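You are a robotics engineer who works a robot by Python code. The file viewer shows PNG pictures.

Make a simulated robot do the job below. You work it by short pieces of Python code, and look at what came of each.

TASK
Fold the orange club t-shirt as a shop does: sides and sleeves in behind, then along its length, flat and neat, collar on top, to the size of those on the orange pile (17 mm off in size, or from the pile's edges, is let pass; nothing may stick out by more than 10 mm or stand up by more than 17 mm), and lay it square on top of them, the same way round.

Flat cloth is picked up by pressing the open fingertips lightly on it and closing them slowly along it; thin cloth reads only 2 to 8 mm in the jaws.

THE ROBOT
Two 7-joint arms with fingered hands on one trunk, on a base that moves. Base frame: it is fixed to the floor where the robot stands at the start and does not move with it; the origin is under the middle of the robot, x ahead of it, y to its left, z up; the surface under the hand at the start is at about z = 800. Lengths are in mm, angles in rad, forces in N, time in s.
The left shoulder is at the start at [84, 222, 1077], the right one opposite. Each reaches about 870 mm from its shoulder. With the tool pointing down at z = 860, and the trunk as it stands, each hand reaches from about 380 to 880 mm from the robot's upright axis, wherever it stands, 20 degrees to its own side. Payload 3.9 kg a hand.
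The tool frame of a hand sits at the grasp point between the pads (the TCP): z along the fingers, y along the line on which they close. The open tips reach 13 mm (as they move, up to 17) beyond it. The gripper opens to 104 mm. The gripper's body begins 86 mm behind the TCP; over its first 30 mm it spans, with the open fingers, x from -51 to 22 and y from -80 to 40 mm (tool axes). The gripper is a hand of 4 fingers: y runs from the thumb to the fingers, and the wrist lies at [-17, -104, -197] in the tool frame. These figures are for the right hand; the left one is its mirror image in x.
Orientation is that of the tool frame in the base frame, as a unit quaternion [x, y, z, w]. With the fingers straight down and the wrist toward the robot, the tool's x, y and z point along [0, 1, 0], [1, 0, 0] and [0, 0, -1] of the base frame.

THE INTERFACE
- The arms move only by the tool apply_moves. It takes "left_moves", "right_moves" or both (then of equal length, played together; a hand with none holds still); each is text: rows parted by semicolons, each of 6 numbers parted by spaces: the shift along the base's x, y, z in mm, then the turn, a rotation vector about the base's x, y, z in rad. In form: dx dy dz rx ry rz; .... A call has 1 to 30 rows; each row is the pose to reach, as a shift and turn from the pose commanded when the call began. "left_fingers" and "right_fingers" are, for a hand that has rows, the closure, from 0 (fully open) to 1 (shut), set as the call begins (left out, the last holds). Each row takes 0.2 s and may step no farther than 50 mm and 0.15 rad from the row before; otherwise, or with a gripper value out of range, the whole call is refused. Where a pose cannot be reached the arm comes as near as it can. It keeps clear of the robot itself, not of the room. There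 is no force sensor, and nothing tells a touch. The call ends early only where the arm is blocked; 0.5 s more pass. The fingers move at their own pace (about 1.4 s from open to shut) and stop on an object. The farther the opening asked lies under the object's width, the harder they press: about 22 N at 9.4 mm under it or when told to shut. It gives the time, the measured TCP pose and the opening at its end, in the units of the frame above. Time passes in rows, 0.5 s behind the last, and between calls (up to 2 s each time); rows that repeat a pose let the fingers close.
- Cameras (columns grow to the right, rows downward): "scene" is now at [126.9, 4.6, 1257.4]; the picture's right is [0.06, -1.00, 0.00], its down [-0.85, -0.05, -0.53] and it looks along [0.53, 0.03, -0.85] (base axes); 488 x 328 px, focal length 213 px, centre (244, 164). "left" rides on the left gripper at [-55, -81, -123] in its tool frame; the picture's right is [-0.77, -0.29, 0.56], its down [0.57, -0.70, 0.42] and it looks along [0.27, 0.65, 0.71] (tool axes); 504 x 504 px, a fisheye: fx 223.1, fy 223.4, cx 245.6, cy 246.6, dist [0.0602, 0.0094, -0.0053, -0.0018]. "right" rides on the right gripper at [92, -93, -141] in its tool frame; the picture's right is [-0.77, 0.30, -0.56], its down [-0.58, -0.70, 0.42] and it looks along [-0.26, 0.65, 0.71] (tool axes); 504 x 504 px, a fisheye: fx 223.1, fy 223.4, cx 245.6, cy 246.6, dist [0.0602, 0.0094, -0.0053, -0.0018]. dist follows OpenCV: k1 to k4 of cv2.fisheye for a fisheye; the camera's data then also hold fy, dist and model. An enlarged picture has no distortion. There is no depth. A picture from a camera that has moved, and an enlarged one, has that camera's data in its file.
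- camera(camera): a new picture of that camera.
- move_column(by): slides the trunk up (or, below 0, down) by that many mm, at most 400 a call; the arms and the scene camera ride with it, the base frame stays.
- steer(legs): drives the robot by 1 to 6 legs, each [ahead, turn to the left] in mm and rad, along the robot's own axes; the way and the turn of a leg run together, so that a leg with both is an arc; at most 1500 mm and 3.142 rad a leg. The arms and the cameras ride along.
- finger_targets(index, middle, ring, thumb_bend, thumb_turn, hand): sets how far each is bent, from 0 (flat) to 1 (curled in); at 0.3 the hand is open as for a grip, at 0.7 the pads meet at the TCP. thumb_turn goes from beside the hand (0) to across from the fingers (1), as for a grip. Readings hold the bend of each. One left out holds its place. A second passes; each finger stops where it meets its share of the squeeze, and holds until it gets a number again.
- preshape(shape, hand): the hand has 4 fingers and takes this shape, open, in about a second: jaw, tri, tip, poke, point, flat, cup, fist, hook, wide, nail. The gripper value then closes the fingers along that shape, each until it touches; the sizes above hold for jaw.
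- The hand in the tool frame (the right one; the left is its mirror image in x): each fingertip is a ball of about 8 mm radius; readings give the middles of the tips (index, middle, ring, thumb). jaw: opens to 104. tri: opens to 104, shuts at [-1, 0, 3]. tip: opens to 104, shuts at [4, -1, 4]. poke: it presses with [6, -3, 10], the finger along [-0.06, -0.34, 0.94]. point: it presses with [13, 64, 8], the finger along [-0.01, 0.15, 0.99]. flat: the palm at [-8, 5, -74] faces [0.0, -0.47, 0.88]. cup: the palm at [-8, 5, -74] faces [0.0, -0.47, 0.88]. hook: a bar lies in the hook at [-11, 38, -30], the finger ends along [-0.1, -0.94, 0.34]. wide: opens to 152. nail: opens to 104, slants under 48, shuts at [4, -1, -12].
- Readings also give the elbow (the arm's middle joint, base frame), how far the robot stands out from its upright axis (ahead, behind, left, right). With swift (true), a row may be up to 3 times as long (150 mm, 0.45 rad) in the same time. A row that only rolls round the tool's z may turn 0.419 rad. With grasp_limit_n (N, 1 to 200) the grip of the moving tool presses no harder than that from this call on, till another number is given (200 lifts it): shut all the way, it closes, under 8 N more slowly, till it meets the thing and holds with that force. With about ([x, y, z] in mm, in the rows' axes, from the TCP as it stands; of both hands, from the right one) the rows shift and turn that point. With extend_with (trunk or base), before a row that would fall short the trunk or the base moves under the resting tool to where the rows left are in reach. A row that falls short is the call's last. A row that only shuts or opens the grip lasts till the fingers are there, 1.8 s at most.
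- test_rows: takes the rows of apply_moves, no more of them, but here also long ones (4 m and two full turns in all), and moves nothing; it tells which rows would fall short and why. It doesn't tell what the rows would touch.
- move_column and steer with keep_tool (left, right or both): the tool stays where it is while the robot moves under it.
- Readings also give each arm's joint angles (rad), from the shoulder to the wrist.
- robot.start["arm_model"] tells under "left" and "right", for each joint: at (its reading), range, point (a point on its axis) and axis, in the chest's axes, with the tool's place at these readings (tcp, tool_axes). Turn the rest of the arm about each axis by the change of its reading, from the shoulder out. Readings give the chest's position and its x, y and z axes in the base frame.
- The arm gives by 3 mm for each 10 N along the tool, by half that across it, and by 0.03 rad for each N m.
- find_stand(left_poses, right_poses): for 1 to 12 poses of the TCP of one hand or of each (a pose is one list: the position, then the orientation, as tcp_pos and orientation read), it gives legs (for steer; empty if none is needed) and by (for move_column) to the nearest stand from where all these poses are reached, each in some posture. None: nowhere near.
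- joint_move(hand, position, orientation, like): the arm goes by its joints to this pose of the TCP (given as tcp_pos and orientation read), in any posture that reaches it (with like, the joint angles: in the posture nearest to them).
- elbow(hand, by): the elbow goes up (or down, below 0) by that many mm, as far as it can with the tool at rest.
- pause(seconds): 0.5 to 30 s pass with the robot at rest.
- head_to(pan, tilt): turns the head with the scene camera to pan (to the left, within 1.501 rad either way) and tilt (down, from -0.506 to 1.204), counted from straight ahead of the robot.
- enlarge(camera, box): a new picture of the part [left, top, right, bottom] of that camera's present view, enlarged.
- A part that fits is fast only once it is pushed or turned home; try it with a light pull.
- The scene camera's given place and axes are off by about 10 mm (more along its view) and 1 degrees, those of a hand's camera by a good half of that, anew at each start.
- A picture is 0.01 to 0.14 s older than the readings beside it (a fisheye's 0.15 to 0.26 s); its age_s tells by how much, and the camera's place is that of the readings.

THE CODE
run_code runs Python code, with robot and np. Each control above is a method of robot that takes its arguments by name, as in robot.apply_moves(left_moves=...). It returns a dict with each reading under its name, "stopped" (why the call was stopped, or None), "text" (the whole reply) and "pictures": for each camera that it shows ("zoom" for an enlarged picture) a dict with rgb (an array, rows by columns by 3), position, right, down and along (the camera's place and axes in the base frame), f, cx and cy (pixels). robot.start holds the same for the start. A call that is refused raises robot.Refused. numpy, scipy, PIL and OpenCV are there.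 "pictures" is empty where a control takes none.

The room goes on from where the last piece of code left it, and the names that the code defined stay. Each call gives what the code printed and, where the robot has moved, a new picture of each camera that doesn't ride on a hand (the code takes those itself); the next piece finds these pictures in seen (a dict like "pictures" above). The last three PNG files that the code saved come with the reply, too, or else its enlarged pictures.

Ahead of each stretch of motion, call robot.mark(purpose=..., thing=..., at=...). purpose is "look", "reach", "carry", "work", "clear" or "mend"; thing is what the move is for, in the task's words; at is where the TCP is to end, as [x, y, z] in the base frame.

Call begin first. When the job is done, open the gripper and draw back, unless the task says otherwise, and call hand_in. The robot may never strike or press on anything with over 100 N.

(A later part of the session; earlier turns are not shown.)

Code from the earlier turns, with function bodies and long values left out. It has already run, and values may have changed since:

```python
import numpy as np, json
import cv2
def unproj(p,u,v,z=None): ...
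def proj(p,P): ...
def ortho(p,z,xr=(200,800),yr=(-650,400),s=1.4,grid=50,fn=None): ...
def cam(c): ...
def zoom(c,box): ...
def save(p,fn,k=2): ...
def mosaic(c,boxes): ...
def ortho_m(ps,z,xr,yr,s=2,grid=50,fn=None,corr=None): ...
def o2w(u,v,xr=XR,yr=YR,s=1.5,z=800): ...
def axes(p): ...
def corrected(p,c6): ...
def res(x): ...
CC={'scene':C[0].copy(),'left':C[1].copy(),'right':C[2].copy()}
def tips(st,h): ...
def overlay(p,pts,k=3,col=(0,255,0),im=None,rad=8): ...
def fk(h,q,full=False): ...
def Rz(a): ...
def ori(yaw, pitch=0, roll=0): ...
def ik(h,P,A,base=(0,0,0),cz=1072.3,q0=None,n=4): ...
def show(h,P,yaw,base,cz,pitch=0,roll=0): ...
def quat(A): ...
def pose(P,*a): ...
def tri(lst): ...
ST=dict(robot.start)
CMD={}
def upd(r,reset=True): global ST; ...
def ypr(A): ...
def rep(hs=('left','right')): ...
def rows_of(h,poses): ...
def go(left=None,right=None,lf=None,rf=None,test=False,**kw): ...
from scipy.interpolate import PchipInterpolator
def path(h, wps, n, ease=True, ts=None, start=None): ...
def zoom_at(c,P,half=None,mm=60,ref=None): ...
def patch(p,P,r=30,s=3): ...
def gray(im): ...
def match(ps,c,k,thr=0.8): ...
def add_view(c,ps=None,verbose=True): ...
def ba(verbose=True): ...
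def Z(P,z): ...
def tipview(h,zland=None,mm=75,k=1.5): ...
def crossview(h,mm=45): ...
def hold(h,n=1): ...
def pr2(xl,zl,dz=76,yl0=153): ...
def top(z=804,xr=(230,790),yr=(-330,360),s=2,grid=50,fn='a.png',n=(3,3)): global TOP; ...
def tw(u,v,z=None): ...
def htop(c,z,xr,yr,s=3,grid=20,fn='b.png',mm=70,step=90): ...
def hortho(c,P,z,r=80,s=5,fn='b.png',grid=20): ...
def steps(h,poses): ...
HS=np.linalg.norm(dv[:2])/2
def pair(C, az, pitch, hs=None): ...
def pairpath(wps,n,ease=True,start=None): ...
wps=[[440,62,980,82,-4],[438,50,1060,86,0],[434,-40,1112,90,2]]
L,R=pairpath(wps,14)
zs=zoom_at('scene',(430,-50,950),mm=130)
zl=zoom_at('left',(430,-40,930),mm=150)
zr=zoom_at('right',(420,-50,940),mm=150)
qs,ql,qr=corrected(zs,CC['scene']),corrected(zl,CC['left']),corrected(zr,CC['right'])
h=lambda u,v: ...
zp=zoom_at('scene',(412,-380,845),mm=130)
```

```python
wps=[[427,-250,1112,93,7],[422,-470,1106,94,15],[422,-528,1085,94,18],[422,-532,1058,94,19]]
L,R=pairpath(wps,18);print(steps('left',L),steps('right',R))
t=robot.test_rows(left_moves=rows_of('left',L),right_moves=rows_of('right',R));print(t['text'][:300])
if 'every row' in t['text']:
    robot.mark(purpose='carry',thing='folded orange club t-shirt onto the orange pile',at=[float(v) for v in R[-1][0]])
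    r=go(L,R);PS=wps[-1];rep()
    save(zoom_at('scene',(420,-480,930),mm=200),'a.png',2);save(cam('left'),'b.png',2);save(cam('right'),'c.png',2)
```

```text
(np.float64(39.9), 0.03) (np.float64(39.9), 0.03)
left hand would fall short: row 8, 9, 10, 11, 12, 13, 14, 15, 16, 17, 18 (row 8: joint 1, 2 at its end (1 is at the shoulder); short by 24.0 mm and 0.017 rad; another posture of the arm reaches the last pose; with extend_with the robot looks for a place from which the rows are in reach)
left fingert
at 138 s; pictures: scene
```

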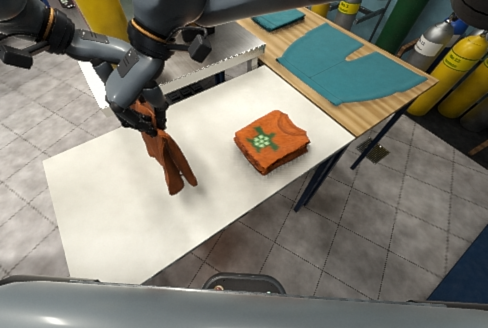

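```python
print(t['text'])
am=robot.start['arm_model']
print(am['left'].keys() if isinstance(am['left'],dict) else type(am['left']))
try:
    print([j['range'] for j in am['left']['joints']]);print([j['range'] for j in am['right']['joints']])
except Exception as e: print(am['left'])
rep()
```

```text
left hand would fall short: row 8, 9, 10, 11, 12, 13, 14, 15, 16, 17, 18 (row 8: joint 1, 2 at its end (1 is at the shoulder); short by 24.0 mm and 0.017 rad; another posture of the arm reaches the last pose; with extend_with the robot looks for a place from which the rows are in reach)
left fingertips at the last pose, as now bent (base frame): [[470.0, -535.0, 1056.0], [488.0, -533.0, 1055.0], [506.0, -527.0, 1058.0], [477.0, -517.0, 1051.0]]
right fingertips at the last pose, as now bent (base frame): [[360.0, -535.0, 1052.0], [378.0, -531.0, 1052.0], [397.0, -533.0, 1056.0], [368.0, -551.0, 1059.0]]
dict_keys(['at', 'range', 'point', 'axis', 'slides', 'tcp', 'tool_axes'])
{'at': [0.72815, 0.74159, -0.07051, 2.12773, 0.76201, -2.00329, 0.6264], 'range': [[-1.15192, 2.96706], [-0.40143, 2.56563], [-2.56563, 2.56563], [0.03491, 2.51327], [-2.86234, 2.86234], [-2.00713, 2.00713], [-3.00197, 3.00197]], 'point': [[69.8, 153.6, 0.1], [83.5, 221.5, 5.1], [135.7, 274.2, -39.9], [280.3, 389.8, -127.1], [343.6, 343.0, -46.0], [448.9, 269.2, 156.4], [482.3, 269.4, 112.7]], 'axis': [[0.0001, -0.9553, -0.2955], [0.7463, -0.1967, 0.6359], [-0.6017, -0.6078, 0.5182], [0.2313, -0.7536, -0.6153], [-0.3309, 0.5338, -0.7782], [-0.4643, -0.81, -0.3582], [-0.6072, -0.0033, 0.7946]], 'slides': [False, False, False, False, False, False, False], 'tcp': [554.7, 253.1, -39.5], 'tool_axes': [[-0.0019, 1.0, 0.0028], [1.0, 0.0019, 0.0067], [0.0067, 0.0028, -1.0]]}
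t 137.4 stopped None base [-51.4, 14.9, -0.584] chest [-51.5, 15.5, 1240.6]
left [489.4, -39.3, 1111.8] ypr [-90.2   1.8  -0.3] d [ 0.5 -0.  -0.2] w 0.0 q [-0.281, 2.122, 0.368, 2.115, 2.45, -0.742, -0.611] elb [300.1, 342.1, 1391.0]
   tips [[-6.9, 6.2, 4.3], [10.8, 5.0, 4.6], [28.5, 0.8, 1.1], [1.4, -11.7, 3.9]] z [1107.7 1107.3 1110.6 1107.5]
right [379.7, -40.4, 1111.6] ypr [89.9 -2.1 -0. ] d [ 0.6  0.3 -0.4] w 0.0 q [1.962, 0.482, -1.745, 1.449, -0.463, 0.951, 1.904] elb [134.0, -355.0, 1375.0]
   tips [[6.6, 3.8, 4.1], [-10.6, 5.3, 4.5], [-30.3, 1.4, 1.0], [0.6, -13.4, 3.9]] z [1107.4 1106.9 1110.6 1108.2]
at 138 s; pictures: none, as the robot has not moved
```

```python
import re
def tst(wps,n,wp2=None,n2=10):
    L,R=pairpath(wps,n)
    if wp2:
        L2,R2=pairpath(wp2,n2,start=wps[-1]);L+=L2;R+=R2
    t=robot.test_rows(left_moves=rows_of('left',L),right_moves=rows_of('right',R))
    print(wps,'\n  ->',' | '.join(l[:260] for l in t['text'].split('\n') if 'fingertips' not in l))
    return t
wp2=[[415,-440,1010,94,25],[408,-350,945,94,35],[403,-280,880,94,40]]
for w in ([[428,-200,1090,93,2],[422,-470,1090,94,12],[422,-528,1078,94,18],[422,-532,1058,94,19]],
          [[428,-200,1090,93,-5],[422,-400,1090,94,0],[422,-528,1078,94,18],[422,-532,1058,94,19]],
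          [[440,-120,1050,92,0],[440,-200,1088,93,0],[424,-400,1090,94,5],[422,-528,1078,94,18],[422,-532,1058,94,19]],
          [[470,-200,1100,93,2],[450,-400,1095,94,8],[422,-528,1078,94,18],[422,-532,1058,94,19]],
          [[428,-200,1095,93,15],[422,-400,1090,94,20],[422,-528,1078,94,20],[422,-532,1058,94,20]]):
    tst(w,18,wp2)
```

```text
[[428, -200, 1090, 93, 2], [422, -470, 1090, 94, 12], [422, -528, 1078, 94, 18], [422, -532, 1058, 94, 19]] 
  -> left hand would fall short: row 7, 8, 9, 10, 11, 12, 13, 14, 15, 16, 17, 18, 19, 20, 21, 22, 23, 24, 25, 26, 27, 28 (row 7: joint 1, 2 at its end (1 is at the shoulder); short by 5.0 mm and 0.0 rad; another posture of the arm reaches the last pose; with extend
[[428, -200, 1090, 93, -5], [422, -400, 1090, 94, 0], [422, -528, 1078, 94, 18], [422, -532, 1058, 94, 19]] 
  -> left hand would fall short: row 7, 8, 9, 10, 11, 12, 13, 14, 15, 16, 17, 18, 19, 20, 21, 22, 23, 24, 25, 26, 27, 28 (row 7: joint 1, 2 at its end (1 is at the shoulder); short by 26.0 mm and 0.0 rad; another posture of the arm reaches the last pose; with exten
[[440, -120, 1050, 92, 0], [440, -200, 1088, 93, 0], [424, -400, 1090, 94, 5], [422, -528, 1078, 94, 18], [422, -532, 1058, 94, 19]] 
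  -> left hand would fall short: row 8, 9, 10, 11, 12, 13, 14, 15, 16, 17, 18, 19, 20, 21, 22, 23, 24, 25, 26, 27, 28 (row 8: joint 1, 2 at its end (1 is at the shoulder); short by 33.0 mm and 0.0 rad; another posture of the arm reaches the last pose; with extend_w
[[470, -200, 1100, 93, 2], [450, -400, 1095, 94, 8], [422, -528, 1078, 94, 18], [422, -532, 1058, 94, 19]] 
  -> left hand would fall short: row 7, 8, 9, 10, 11, 12, 13, 14, 15, 16, 17, 18, 19, 20, 21, 22, 23, 24, 25, 26, 27, 28 (row 7: joint 1, 2 at its end (1 is at the shoulder); short by 22.0 mm and 0.0 rad; another posture of the arm reaches the last pose; with exten
[[428, -200, 1095, 93, 15], [422, -400, 1090, 94, 20], [422, -528, 1078, 94, 20], [422, -532, 1058, 94, 20]] 
  -> left hand would fall short: row 9, 10, 11, 12, 13, 14, 15, 16, 17, 18, 19, 20, 21, 22, 23, 24, 25, 26, 27, 28 (row 9: joint 1, 2 at its end (1 is at the shoulder); short by 36.0 mm and 0.017 rad; another posture of the arm reaches the last pose; with extend_wi
at 138 s; pictures: scene
```

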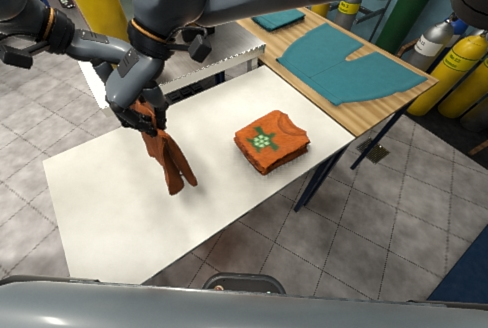

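```python
def tochest(P,A,base=None,cz=None):
    b=base or ST['robot x, y, heading'];cz=cz or ST['chest position'][2]
    Rb=Rz(b[2]);return Rb.T@(np.array(P,float)-[b[0],b[1],cz]),Rb.T@A
def jac(h,q):
    p,a=fk(h,q);J=np.zeros((6,7))
    for i in range(7):
        d=np.zeros(7);d[i]=1e-4;p2,a2=fk(h,q+d)
        J[:3,i]=(p2-p)/1e-4;J[3:,i]=200*cv2.Rodrigues(a2@a.T)[0].ravel()/1e-4
    return J,p,a
def track(h,q,Pc,Ac,it=8):
    for _ in range(it):
        J,p,a=jac(h,q);e=np.concatenate([Pc-p,200*cv2.Rodrigues(Ac@a.T)[0].ravel()])
        q=q+np.clip(J.T@np.linalg.solve(J@J.T+25*np.eye(6),e),-.15,.15)
    return q,np.linalg.norm(e)
def family(h,q,Pc,Ac,sign,n=14,st=.15):
    out=[];prev=None
    for i in range(n):
        J,p,a=jac(h,q);nv=np.linalg.svd(J)[2][-1]
        if prev is None:
            e0=fk(h,q,True)[2][3][2];e1=fk(h,q+1e-3*nv,True)[2][3][2]
            if (e1-e0)*sign<0: nv=-nv
        elif nv@prev<0: nv=-nv
        prev=nv;q,_=track(h,q+st*nv,Pc,Ac,4);out.append(q.copy())
    return out
q=np.array(ST['left_joint angles']);Pc,Ac=tochest(*CMD['left']);q,e=track('left',q,Pc,Ac);print(q.round(2),e,fk('left',q,True)[2][3].round())
wps=[[427,-250,1108,93,7],[422,-470,1100,94,15],[422,-528,1085,94,18],[422,-532,1058,94,19]]
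L,R=pairpath(wps,18);L2,R2=pairpath(wp2,10,start=wps[-1])
for qq in [q]+family('left',q,Pc,Ac,-1)[1::2]:
    print('start',qq.round(2),'elb',fk('left',qq,True)[2][3].round())
    Q=[];x=qq
    for P,A in L+L2:
        x,e=track('left',x,*tochest(P,A),it=4);Q.append(x)
    Q=np.array(Q);print('    min',Q.min(0).round(2),'max',Q.max(0).round(2),'end',Q[-1].round(2))
```

```text
[-0.26  2.11  0.35  2.13  2.43 -0.74 -0.6 ] 2.8563464471519893e-13 [112. 468. 149.]
start [-0.26  2.11  0.35  2.13  2.43 -0.74 -0.6 ] elb [112. 468. 149.]
    min [-2.54  2.15  0.38  0.41  0.84 -0.72 -0.62] max [-0.3   3.71  2.17  2.12  2.76  0.21  0.18] end [-2.54  2.89  1.94  1.58  0.84  0.21  0.11]
start [-0.43  2.04  0.54  2.13  2.33 -0.78 -0.53] elb [111. 478. 131.]
    min [-2.49  2.07  0.54  0.23  0.98 -0.77 -0.58] max [-0.44  3.84  2.23  2.12  2.67  0.22  0.07] end [-2.49  2.87  1.89  1.6   1.01  0.22 -0.01]
start [-0.63  2.01  0.74  2.12  2.28 -0.8  -0.51] elb [111. 482. 122.]
    min [-1.67  2.03  0.75 -0.99  1.54 -1.27 -2.34] max [-0.64  3.99  2.82  2.12  2.54 -0.38 -0.31] end [-1.55  3.76  2.81 -0.98  2.53 -1.27 -2.34]
start [-0.84  1.99  0.95  2.11  2.24 -0.81 -0.49] elb [111. 484. 116.]
    min [-1.6   2.01  0.95 -0.99  1.58 -1.25 -2.36] max [-0.84  4.04  2.86  2.11  2.5  -0.39 -0.2 ] end [-1.55  3.74  2.86 -0.98  2.5  -1.25 -2.36]
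start [-1.05  1.99  1.16  2.11  2.21 -0.82 -0.48] elb [110. 486. 113.]
    min [-1.6   2.    1.16 -0.99  1.62 -1.26 -2.35] max [-1.    4.07  2.82  2.1   2.53 -0.42 -0.09] end [-1.55  3.76  2.82 -0.98  2.53 -1.26 -2.35]
start [-1.27  1.98  1.37  2.1   2.18 -0.83 -0.47] elb [110. 487. 110.]
    min [-1.6   2.    1.35 -0.99  1.62 -1.26 -2.35] max [-1.    4.08  2.82  2.1   2.53 -0.48  0.  ] end [-1.55  3.76  2.82 -0.98  2.53 -1.26 -2.35]
start [-1.48  1.98  1.58  2.1   2.16 -0.84 -0.47] elb [110. 487. 107.]
    min [-2.49  1.99  1.54  0.26  0.98 -0.83 -0.62] max [-1.42  3.88  2.36  2.1   2.15  0.22  0.07] end [-2.49  2.87  1.89  1.6   1.    0.22 -0.  ]
start [-1.7   1.98  1.79  2.11  2.13 -0.85 -0.46] elb [110. 488. 105.]
    min [-2.47  1.99  1.72  0.32  1.   -0.84 -0.58] max [-1.48  3.81  2.24  2.1   2.12  0.22  0.09] end [-2.47  2.86  1.87  1.61  1.06  0.22 -0.04]
at 138 s; pictures: none, as the robot has not moved
```

```python
tail=[[422,-470,1092,94,14],[422,-528,1080,94,18],[422,-532,1058,94,19]]
for w in ([[434,-45,1035,90,2],[432,-120,1040,92,3],[428,-205,1088,93,5]],
          [[434,-45,1035,90,12],[432,-120,1040,92,12],[428,-205,1088,93,12]],
          [[434,-45,1060,90,20],[432,-120,1065,92,20],[428,-205,1088,93,18]],
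          [[434,-80,1060,90,25],[428,-205,1088,93,25]],
          [[420,-45,1040,90,5],[420,-120,1045,92,8],[422,-205,1088,93,10]],
          ):
    tst(w+tail,22,wp2,8)
```

```text
[[434, -45, 1035, 90, 2], [432, -120, 1040, 92, 3], [428, -205, 1088, 93, 5], [422, -470, 1092, 94, 14], [422, -528, 1080, 94, 18], [422, -532, 1058, 94, 19]] 
  -> left hand would fall short: row 11, 12, 13, 14, 15, 16, 17, 18, 19, 20, 21, 22, 23, 24, 25, 26, 27, 28, 29, 30 (row 11: joint 1, 2 at its end (1 is at the shoulder); short by 20.0 mm and 0.0 rad; another posture of the arm reaches the last pose; with extend_wi
[[434, -45, 1035, 90, 12], [432, -120, 1040, 92, 12], [428, -205, 1088, 93, 12], [422, -470, 1092, 94, 14], [422, -528, 1080, 94, 18], [422, -532, 1058, 94, 19]] 
  -> left hand would fall short: row 11, 12, 13, 14, 15, 16, 17, 18, 19, 20, 21, 22, 23, 24, 25, 26, 27, 28, 29, 30 (row 11: joint 1, 2 at its end (1 is at the shoulder); short by 5.0 mm and 0.0 rad; another posture of the arm reaches the last pose; with extend_wit
[[434, -45, 1060, 90, 20], [432, -120, 1065, 92, 20], [428, -205, 1088, 93, 18], [422, -470, 1092, 94, 14], [422, -528, 1080, 94, 18], [422, -532, 1058, 94, 19]] 
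  -> every row is in reach
[[434, -80, 1060, 90, 25], [428, -205, 1088, 93, 25], [422, -470, 1092, 94, 14], [422, -528, 1080, 94, 18], [422, -532, 1058, 94, 19]] 
  -> every row is in reach
[[420, -45, 1040, 90, 5], [420, -120, 1045, 92, 8], [422, -205, 1088, 93, 10], [422, -470, 1092, 94, 14], [422, -528, 1080, 94, 18], [422, -532, 1058, 94, 19]] 
  -> left hand would fall short: row 11, 12, 13, 14, 15, 16, 17, 18, 19, 20, 21, 22, 23, 24, 25, 26, 27, 28, 29, 30 (row 11: joint 1, 2 at its end (1 is at the shoulder); short by 10.0 mm and 0.0 rad; another posture of the arm reaches the last pose; with extend_wi
at 138 s; pictures: scene
```

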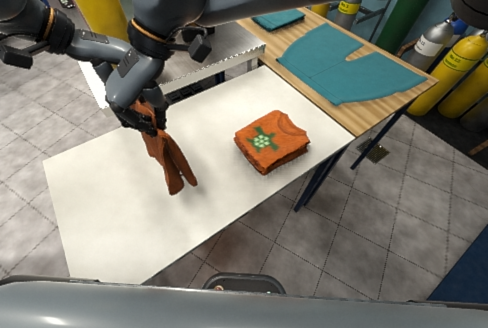

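```python
w1=[[433,-75,1058,90.5,25],[431,-140,1066,92,25]]
L,R=pairpath(w1,7);print(steps('left',L),steps('right',R))
t=tst(w1+[[428,-205,1088,93,23]]+tail,22,wp2,8)
t1=robot.test_rows(left_moves=rows_of('left',L),right_moves=rows_of('right',R))
if 'every row' in t['text'] and 'every row' in t1['text']:
    robot.mark(purpose='carry',thing='folded orange club t-shirt onto the orange pile',at=[367,-536,1058])
    r=go(L,R);PS=w1[-1];rep()
    save(cam('scene'),'a.png',2);save(cam('left'),'b.png',1.5);save(cam('right'),'c.png',1.5)
```

```text
(np.float64(35.5), 0.144) (np.float64(37.1), 0.144)
[[433, -75, 1058, 90.5, 25], [431, -140, 1066, 92, 25], [428, -205, 1088, 93, 23], [422, -470, 1092, 94, 14], [422, -528, 1080, 94, 18], [422, -532, 1058, 94, 19]] 
  -> every row is in reach
t 140.2 stopped None base [-51.4, 14.9, -0.586] chest [-52.1, 15.7, 1243.3]
left [484.8, -137.0, 1066.5] ypr [-87.9  25.1  -0.1] d [-1.   0.4  0.5] w 0.0 q [0.417, 1.555, -0.482, 2.246, 1.84, -0.442, -0.353] elb [347.0, 356.9, 1245.0]
   tips [[-6.9, 6.2, 4.3], [10.8, 5.0, 4.6], [28.5, 0.8, 1.1], [1.3, -11.4, 2.4]] z [1065.2 1064.4 1065.8 1059.5]
right [375.8, -142.6, 1066.2] ypr [ 91.7 -25.   -0.1] d [-0.4  0.   0.2] w 0.0 q [2.098, 0.473, -1.96, 1.45, -0.648, 1.03, 1.923] elb [126.9, -337.8, 1409.1]
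   tips [[6.6, 3.8, 4.1], [-10.6, 5.3, 4.5], [-30.4, 1.7, -0.1], [0.5, -12.9, 3.3]] z [1060.9 1059.9 1065.6 1068.7]
at 142 s; pictures: scene, a.png, b.png, c.png
```

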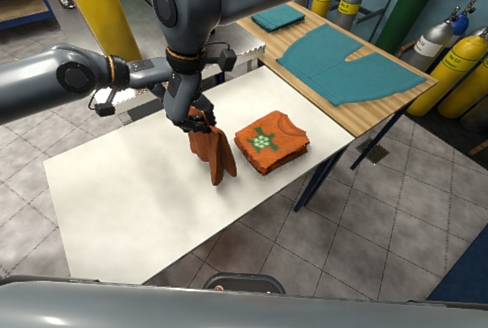

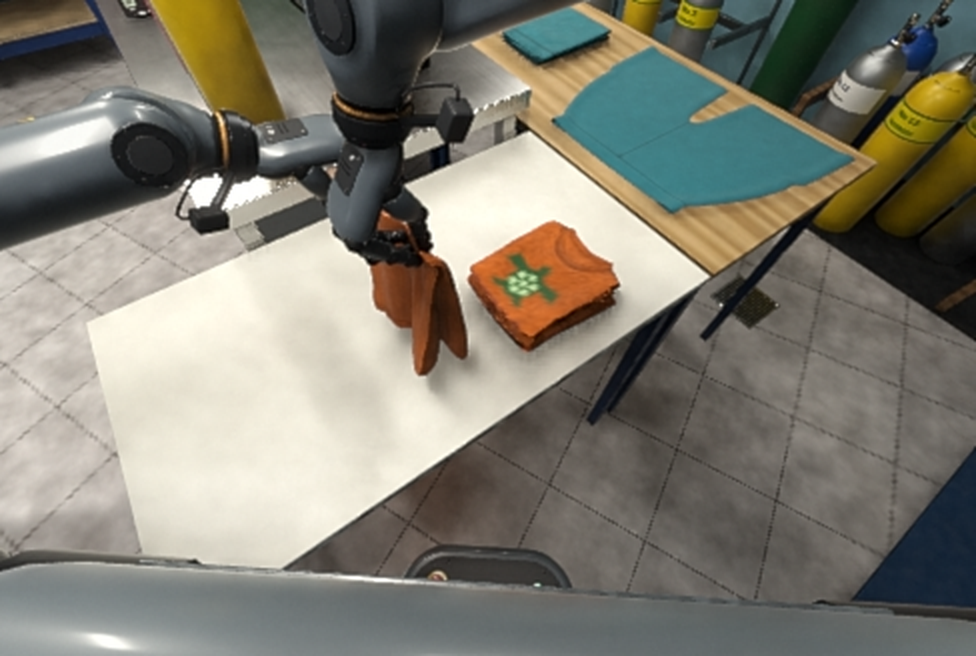

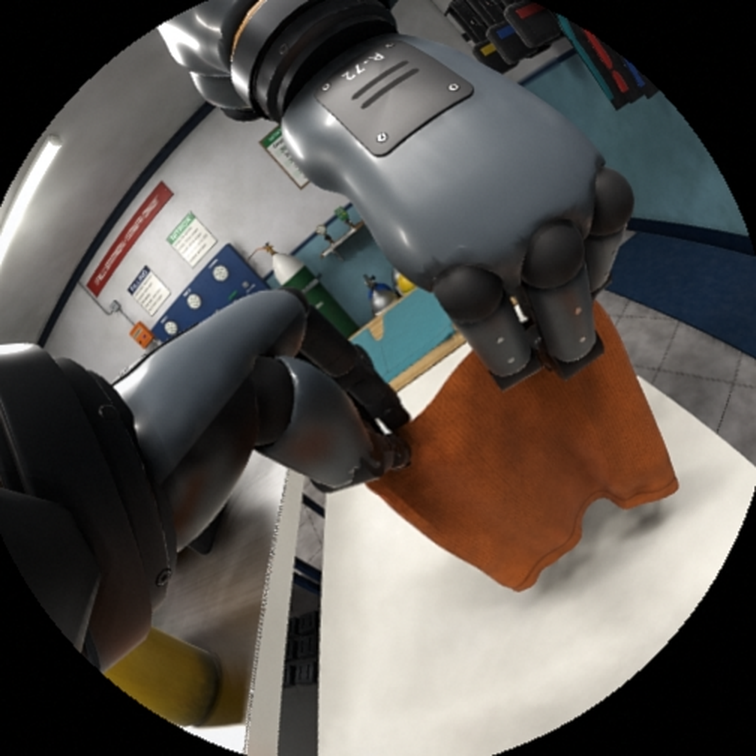

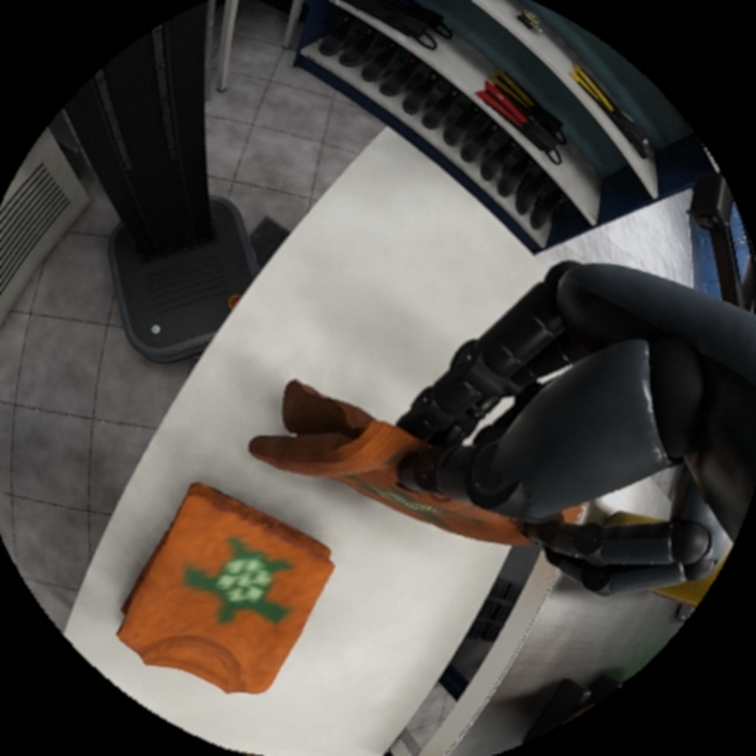

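```python
zr=zoom_at('right',(412,-380,853),mm=150);qr=corrected(zr,CC['right']);print(qr['position'].round())
PILE_R=qr
ortho_m([qr],853,(270,570),(-540,-220),3,20,'a.png')
save(zr,'b.png',2)
zp=zoom_at('scene',(412,-380,845),mm=130);qp=corrected(zp,CC['scene']);PILE_S=qp;print(qp['position'].round());save(zp,'c.png',2)
```

```text
[ 298. -173. 1191.]
[  61.  -52. 1425.]
at 143 s; pictures: a.png, b.png, c.png
```

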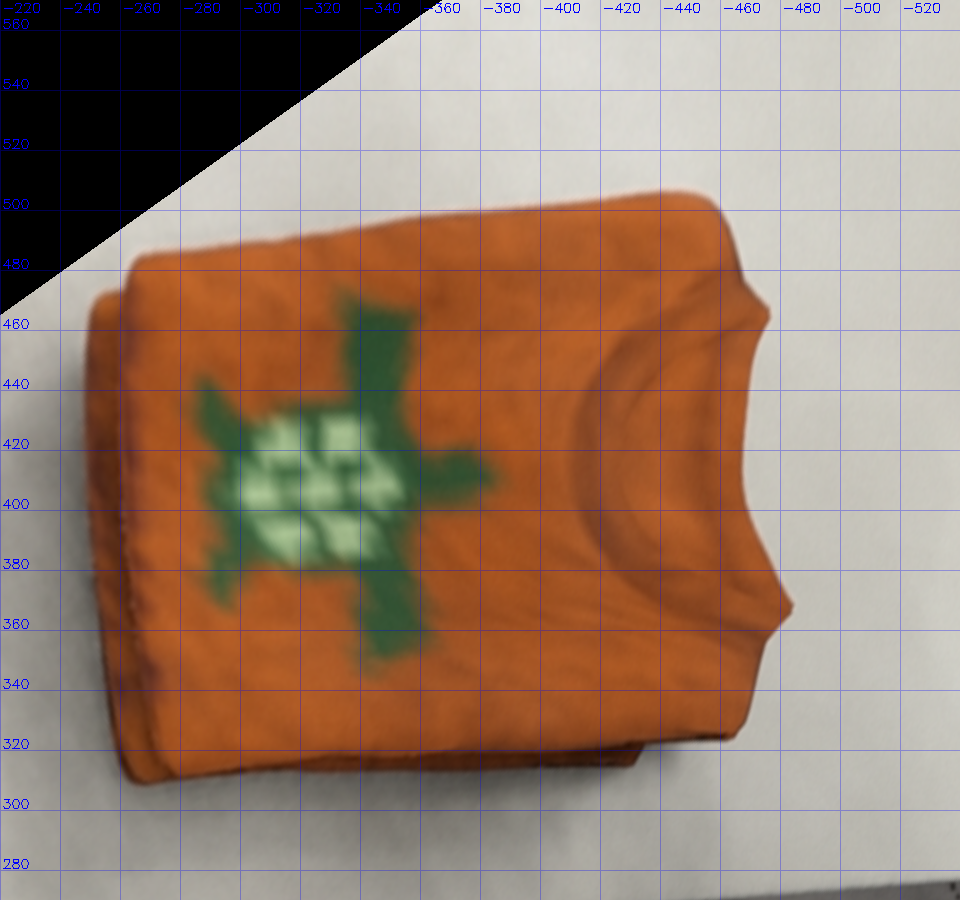

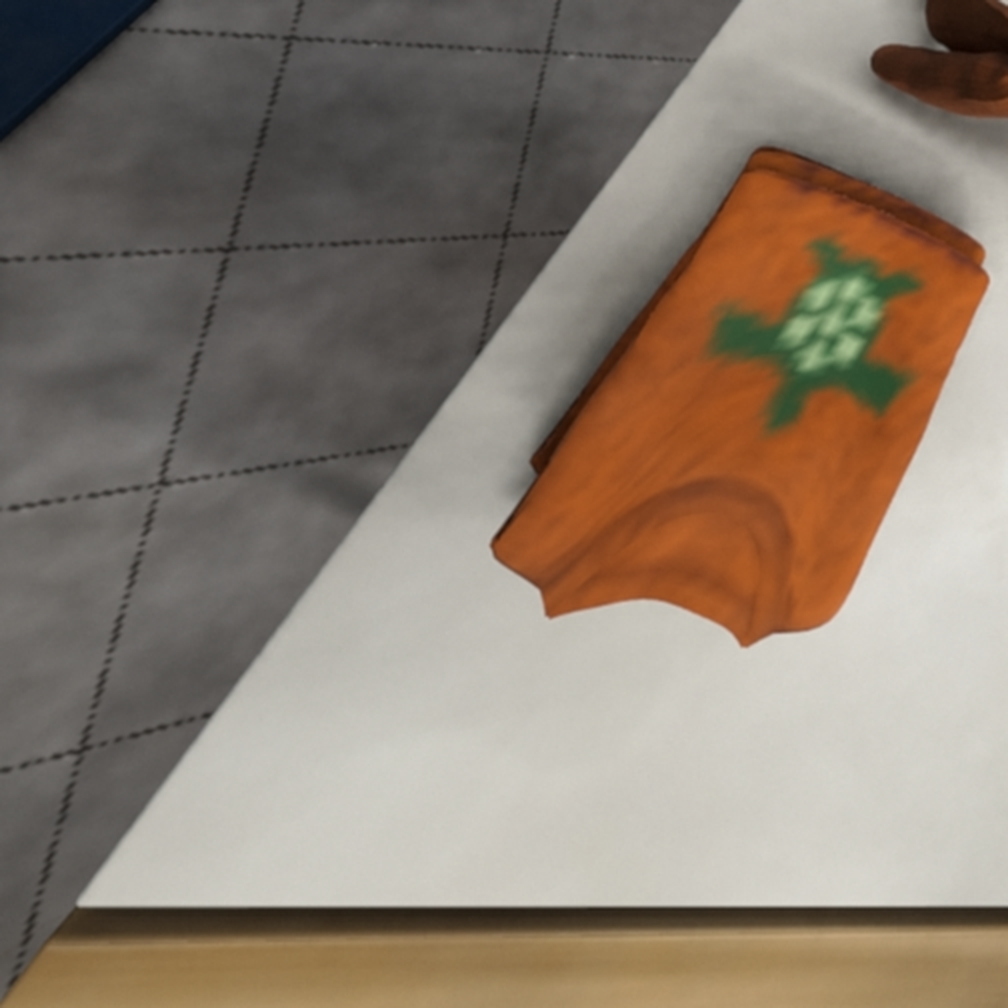

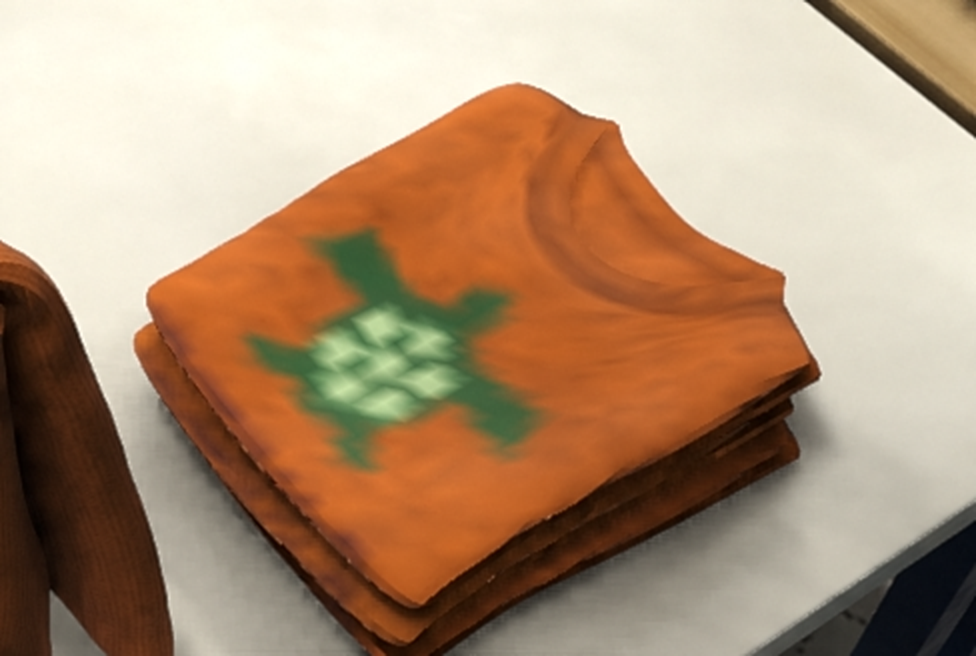

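```python
wps=[[428,-200,1094,93,23],[421,-460,1097,94.5,19],[421,-526,1082,94.5,19],[421,-531,1058,94.5,20]]
L,R=pairpath(wps,16);print(steps('left',L),steps('right',R))
t=robot.test_rows(left_moves=rows_of('left',L),right_moves=rows_of('right',R));print(t['text'][:400])
if 'every row' in t['text']:
    robot.mark(purpose='carry',thing='folded orange club t-shirt onto the orange pile',at=[float(v) for v in R[-1][0]])
    r=go(L,R);PS=wps[-1];rep()
    save(zoom_at('scene',(420,-480,930),mm=200),'a.png',2);save(cam('left'),'b.png',2);save(cam('right'),'c.png',2)
```

```text
(np.float64(37.5), 0.016) (np.float64(37.5), 0.016)
every row is in reach
left fingertips at the last pose, as now bent (base frame): [[469.0, -534.0, 1057.0], [487.0, -532.0, 1056.0], [505.0, -525.0, 1058.0], [476.0, -517.0, 1052.0]]
right fingertips at the last pose, as now bent (base frame): [[359.0, -534.0, 1052.0], [377.0, -531.0, 1052.0], [396.0, -533.0, 1057.0], [367.0, -549.0, 1058.0]]
t 146.9 stopped None base [-51.4, 14.8, -0.584] chest [-52.1, 14.9, 1241.9]
left [475.7, -525.9, 1058.1] ypr [-85.7  19.8   0.1] d [0.1 0.1 0.1] w 0.0 q [1.328, 0.253, -1.023, 0.991, 1.211, -0.646, 0.017] elb [368.1, -26.2, 1193.9]
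   tips [[-6.9, 6.2, 4.3], [10.8, 5.0, 4.6], [28.5, 0.8, 1.1], [0.5, -11.7, 3.4]] z [1056.2 1055.5 1057.4 1050.9]
right [366.8, -536.6, 1057.6] ypr [ 94.4 -20.1  -0. ] d [ 0.4 -0.6 -0.4] w 0.0 q [1.719, 0.819, -2.053, 0.782, -0.628, 1.491, 0.998] elb [64.0, -450.1, 1324.0]
   tips [[6.6, 3.8, 4.1], [-10.6, 5.3, 4.5], [-30.4, 1.7, -0.1], [0.5, -12.9, 3.3]] z [1052.4 1051.6 1057.1 1058.9]
at 149 s; pictures: scene, a.png, b.png, c.png
```

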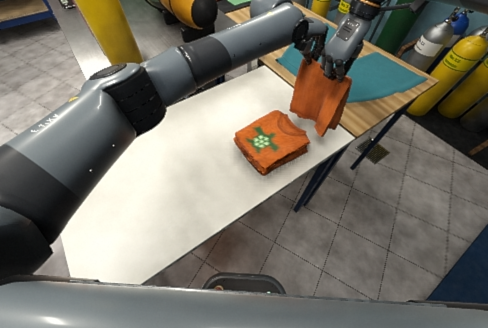

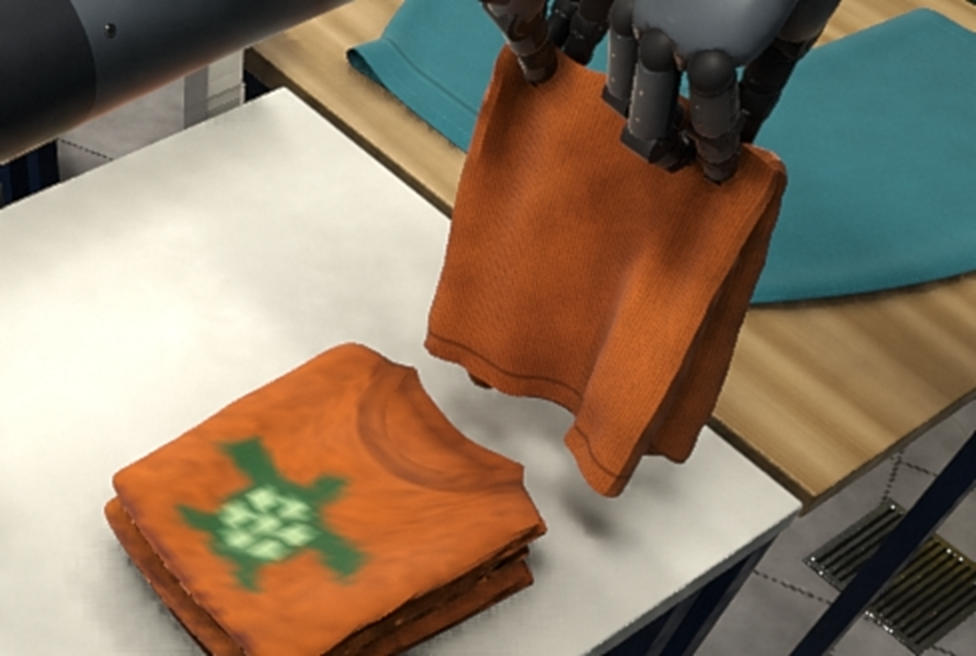

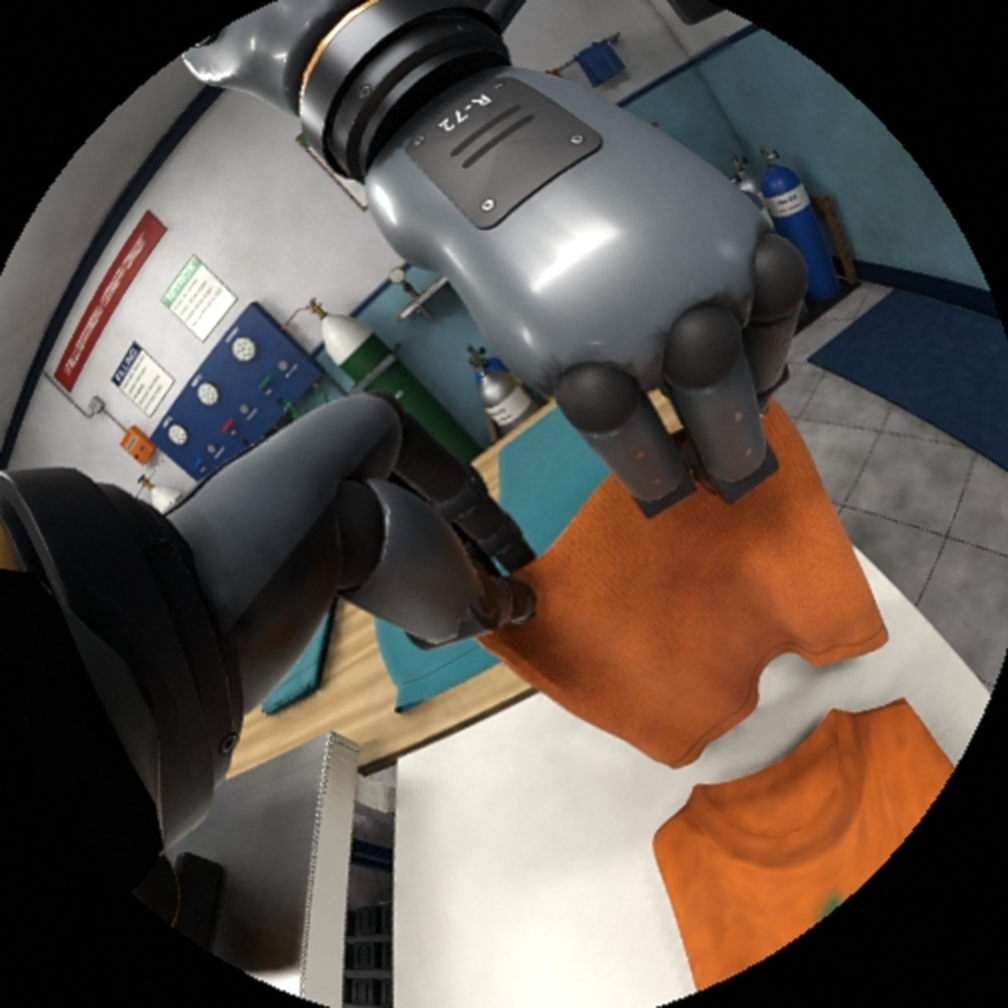

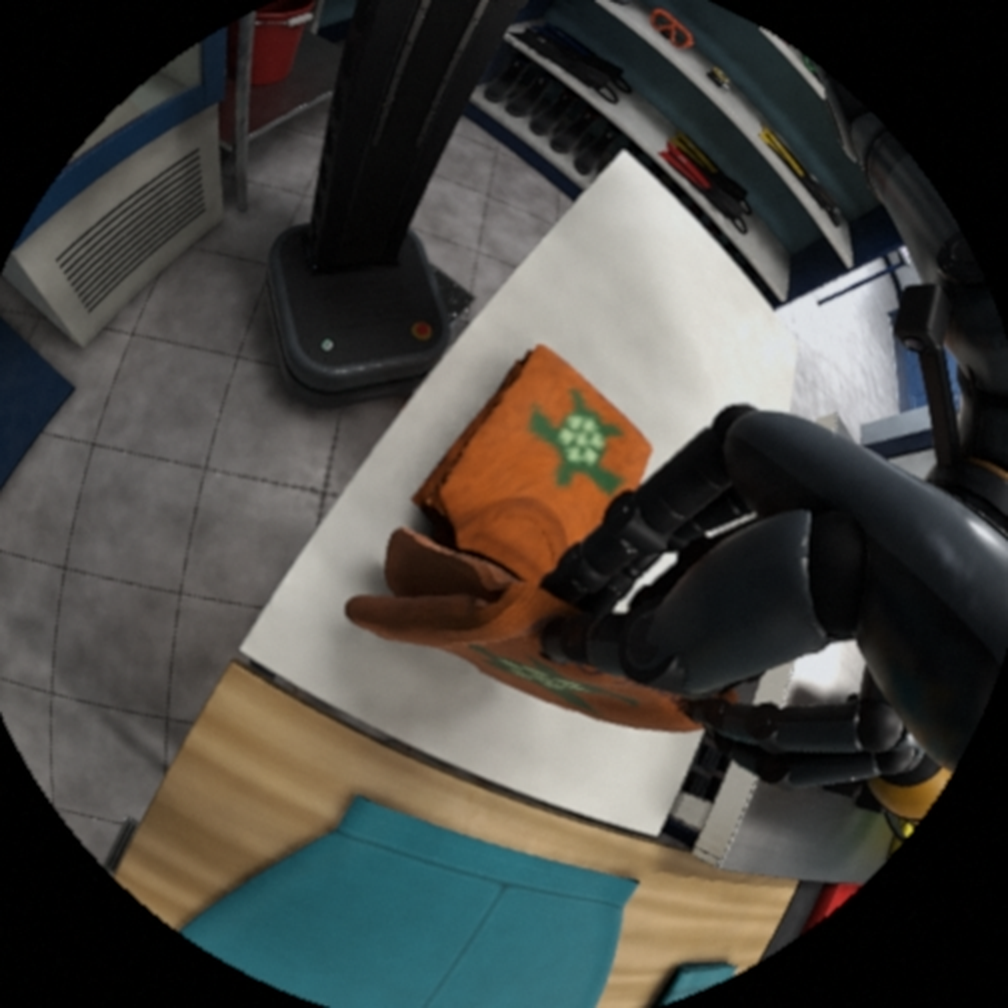

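```python
zs=zoom_at('scene',(410,-470,860),mm=120);zl=zoom_at('left',(420,-480,860),mm=130);zr=zoom_at('right',(400,-440,855),mm=160)
save(zs,'a.png',2);save(zl,'b.png',2);save(zr,'c.png',2)
qs,ql,qr=corrected(zs,CC['scene']),corrected(zl,CC['left']),corrected(zr,CC['right'])
print(ql['position'],qr['position'])
```

```text
[ 394.77585805 -392.90516183 1167.42964334] [ 275.04290973 -585.28225038 1197.83842205]
at 149 s; pictures: a.png, b.png, c.png
```

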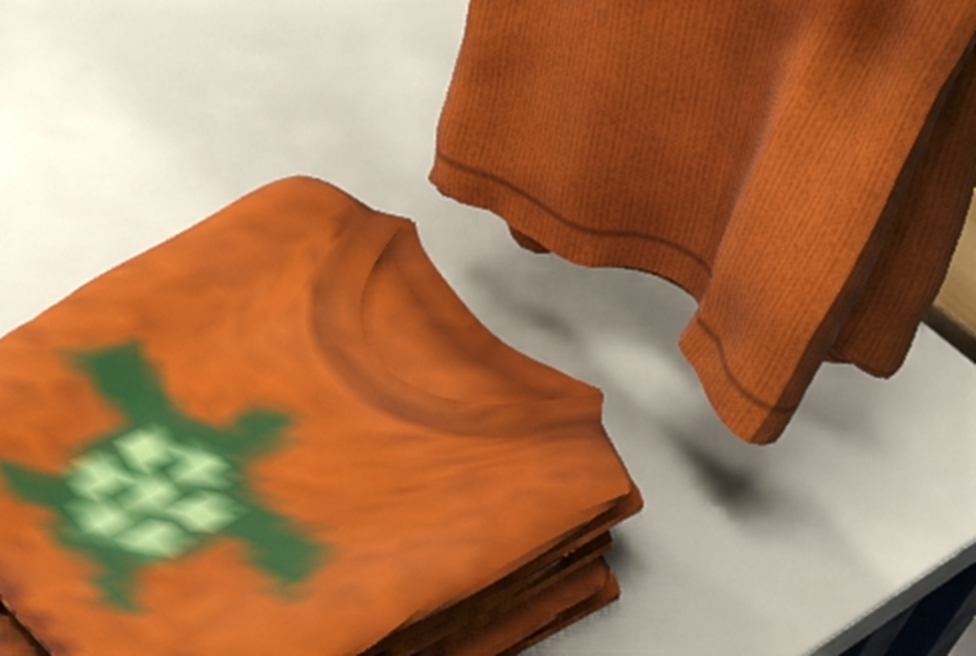

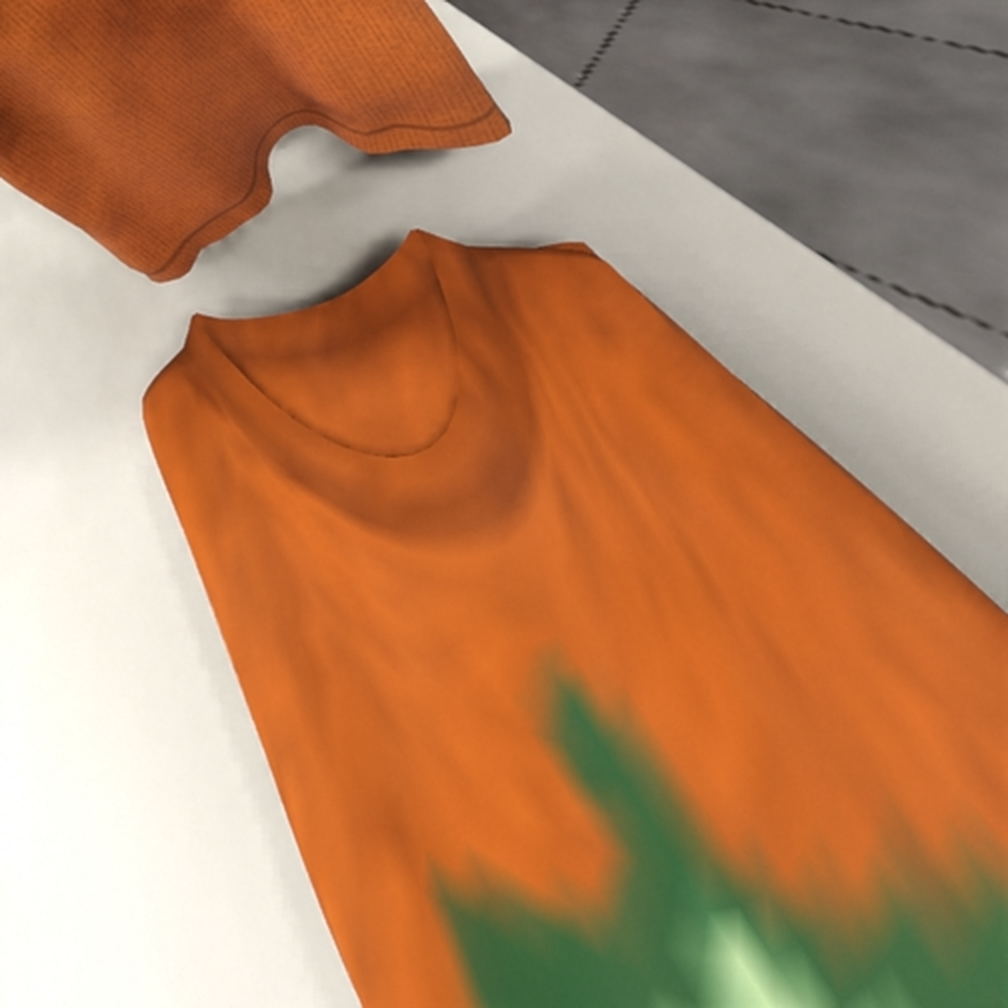

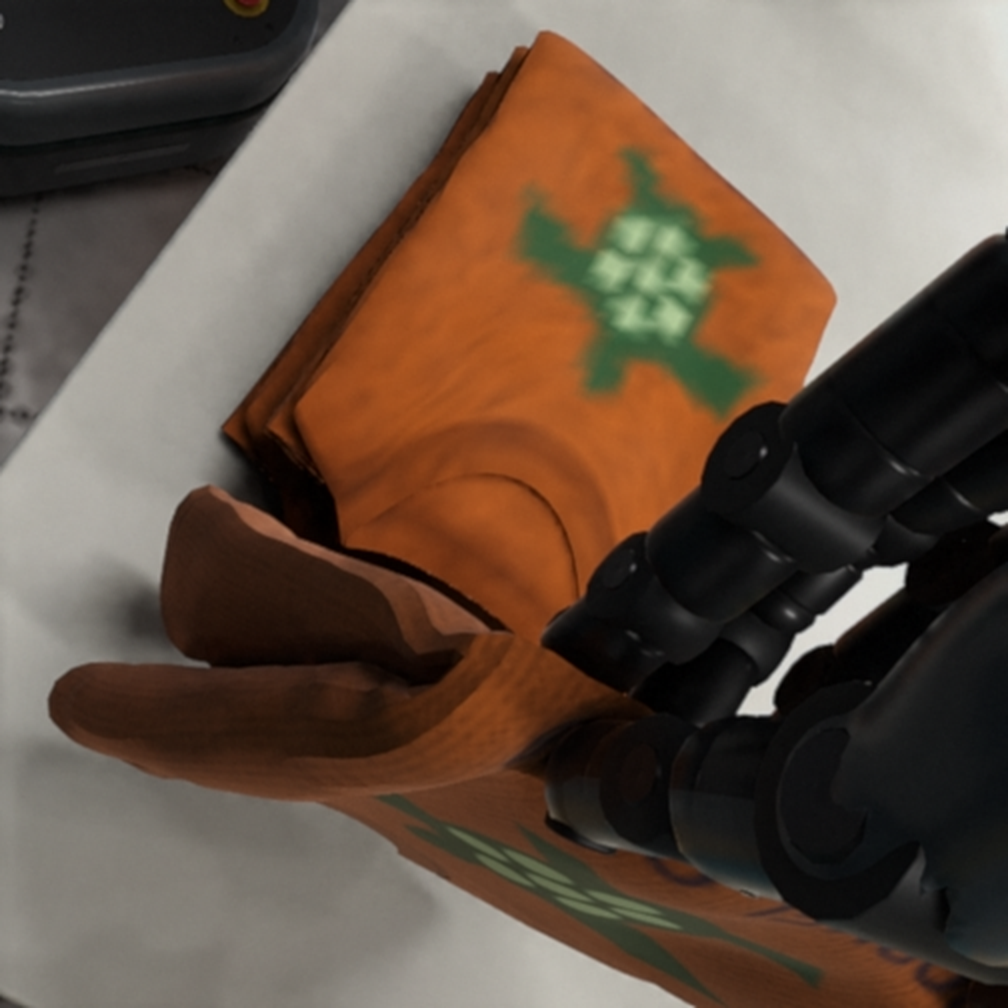

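```python
def T(name,*l):
    P,e=tri([(q,h(*uv)) for q,uv in l]);print(name,P.round(1),np.round(e,1));return P
h=lambda u,v:(u/2-.5,v/2-.5)
T('pile near collar tip',(qs,(601,390)),(ql,(415,230)),(qr,(343,545)),(PILE_R,(550,617)))
T('pile far collar tip',(qs,(413,220)),(ql,(197,314)),(PILE_R,(746,646)))
T('turtle',(qs,(152,490)),(qr,(648,275)),(PILE_R,(835,325)))
T('turtle RR',(qr,(648,275)),(PILE_R,(835,325)))
T('near fold corner',(PILE_S,(418,603)),(qr,(541,33)),(PILE_R,(748,170)))
T('far fold corner',(PILE_S,(148,293)),(qr,(836,297)),(PILE_R,(989,278)))
T('near shoulder',(qs,(632,487)),(qr,(296,410)),(ql,(596,254)))
T('hem near',(qs,(765,443)),(ql,(511,130)),(qr,(205,488)))
T('hem far',(qs,(430,178)),(ql,(158,281)))
T('hem bend',(qs,(680,345)),(ql,(368,152)))
T('shoulder near',(qs,(888,377)),(qr,(50,705)))
```

```text
pile near collar tip [ 372.3 -490.4  849.3] [3.4 5.1 3.  4.1]
pile far collar tip [ 475.4 -486.7  844. ] [3.2 3.4 4.4]
turtle [ 407.8 -327.2  857.9] [3.4 1.9 2.7]
turtle RR [ 407.8 -325.7  854.6] [0.6 0.6]
near fold corner [ 313.9 -279.1  857.2] [3.9 1.2 4.2]
far fold corner [ 483.4 -266.6  857.4] [2.7 1.  3.5]
near shoulder [ 331.4 -467.8  858.2] [1.7 4.  4.4]
hem near [ 321.3 -509.4  866.8] [4.7 5.7 3.2]
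hem far [ 486.9 -500.9  852.8] [2.3 2.3]
hem bend [ 372.  -522.1  858.7] [2.2 2.2]
shoulder near [ 325.  -581.9  854. ] [0.9 0.9]
at 149 s; pictures: none, as the robot has not moved
```

```python
def pair2(q):
    x,y,z,az,pit,sy,sz=q
    (PLp,AL),(PRp,AR)=pair([x,y,z],az,pit)
    a=np.radians(az);n=np.array([np.cos(a),np.sin(a),0]);o=n*sy+np.array([0,0,sz])
    C=np.array([x,y,z],float);v=PLp-C;k=np.sqrt(max(HS**2-o@o,1))/HS
    return (C+v*k+o,AL),(C-v*k-o,AR)
def pairpath2(wps,n,start=None,ease=True):
    W=np.array([start or PS]+wps,float)
    d=np.maximum(np.linalg.norm(np.diff(W[:,:3],axis=0),axis=1)/50,np.radians(np.linalg.norm(np.diff(W[:,3:5],axis=0),axis=1))/0.15)+1e-6
    ts=np.concatenate([[0],np.cumsum(d)]);ts/=ts[-1]
    s=np.arange(1,n+1)/n
    if ease:
        k=np.arange(n)+.5; v=np.minimum(1,np.minimum(k,n-k)/max(1.0,min(3,n/4))); s=np.cumsum(v)/v.sum()
    Q=PchipInterpolator(ts,W)(np.clip(s,0,1));pp=[pair2(q) for q in Q]
    return [p[0] for p in pp],[p[1] for p in pp]
PS=list(PS[:5])+[0,0]
wps=[[422,-524,1032,94.5,20,0,3.8],[416,-450,1020,94.5,25,1,3.6],[409,-380,982,94.5,32,2.3,2.8],[404,-325,930,94.5,38,3.4,1.5],[402,-300,897,94.5,40,3.8,0.5]]
L,R=pairpath2(wps,20);print(steps('left',L),steps('right',R))
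t=robot.test_rows(left_moves=rows_of('left',L),right_moves=rows_of('right',R));print(t['text'][:400])
if 'every row' in t['text']:
    robot.mark(purpose='carry',thing='folded orange club t-shirt onto the orange pile',at=[float(v) for v in R[-1][0]])
    r=go(L,R);PS=wps[-1];rep()
    save(zoom_at('scene',(412,-380,870),mm=150),'a.png',2);save(cam('left'),'b.png',2);save(cam('right'),'c.png',2)
```

```text
(np.float64(21.1), 0.028) (np.float64(20.5), 0.028)
every row is in reach
left fingertips at the last pose, as now bent (base frame): [[450.0, -299.0, 899.0], [468.0, -297.0, 897.0], [485.0, -290.0, 898.0], [457.0, -284.0, 888.0]]
right fingertips at the last pose, as now bent (base frame): [[341.0, -309.0, 890.0], [358.0, -306.0, 889.0], [377.0, -306.0, 896.0], [348.0, -321.0, 902.0]]
t 153.0 stopped None base [-51.4, 14.8, -0.586] chest [-51.9, 14.9, 1241.3]
left [455.9, -291.4, 897.8] ypr [-85.5  39.7  -0. ] d [-0.3 -0.2  0.3] w 0.0 q [0.461, 0.827, -0.976, 1.77, 0.7, -0.023, 0.155] elb [349.0, 240.0, 1062.9]
   tips [[-6.9, 6.2, 4.3], [11.6, 6.6, 5.3], [28.5, 0.8, 1.1], [0.7, -10.9, 2.4]] z [898.5 897.9 897.4 889. ]
right [348.0, -309.0, 896.0] ypr [ 94.1 -40.3  -0.1] d [ 0.2 -0.2 -0.5] w 0.0 q [1.866, 0.496, -2.217, 1.443, -1.026, 0.824, 1.881] elb [132.1, -379.0, 1340.0]
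   tips [[6.6, 3.8, 4.1], [-10.6, 5.3, 4.5], [-29.2, 0.7, -1.0], [-0.5, -12.8, 3.6]] z [890.4 889.2 896.3 901.5]
at 153 s; pictures: scene, a.png, b.png, c.png
```

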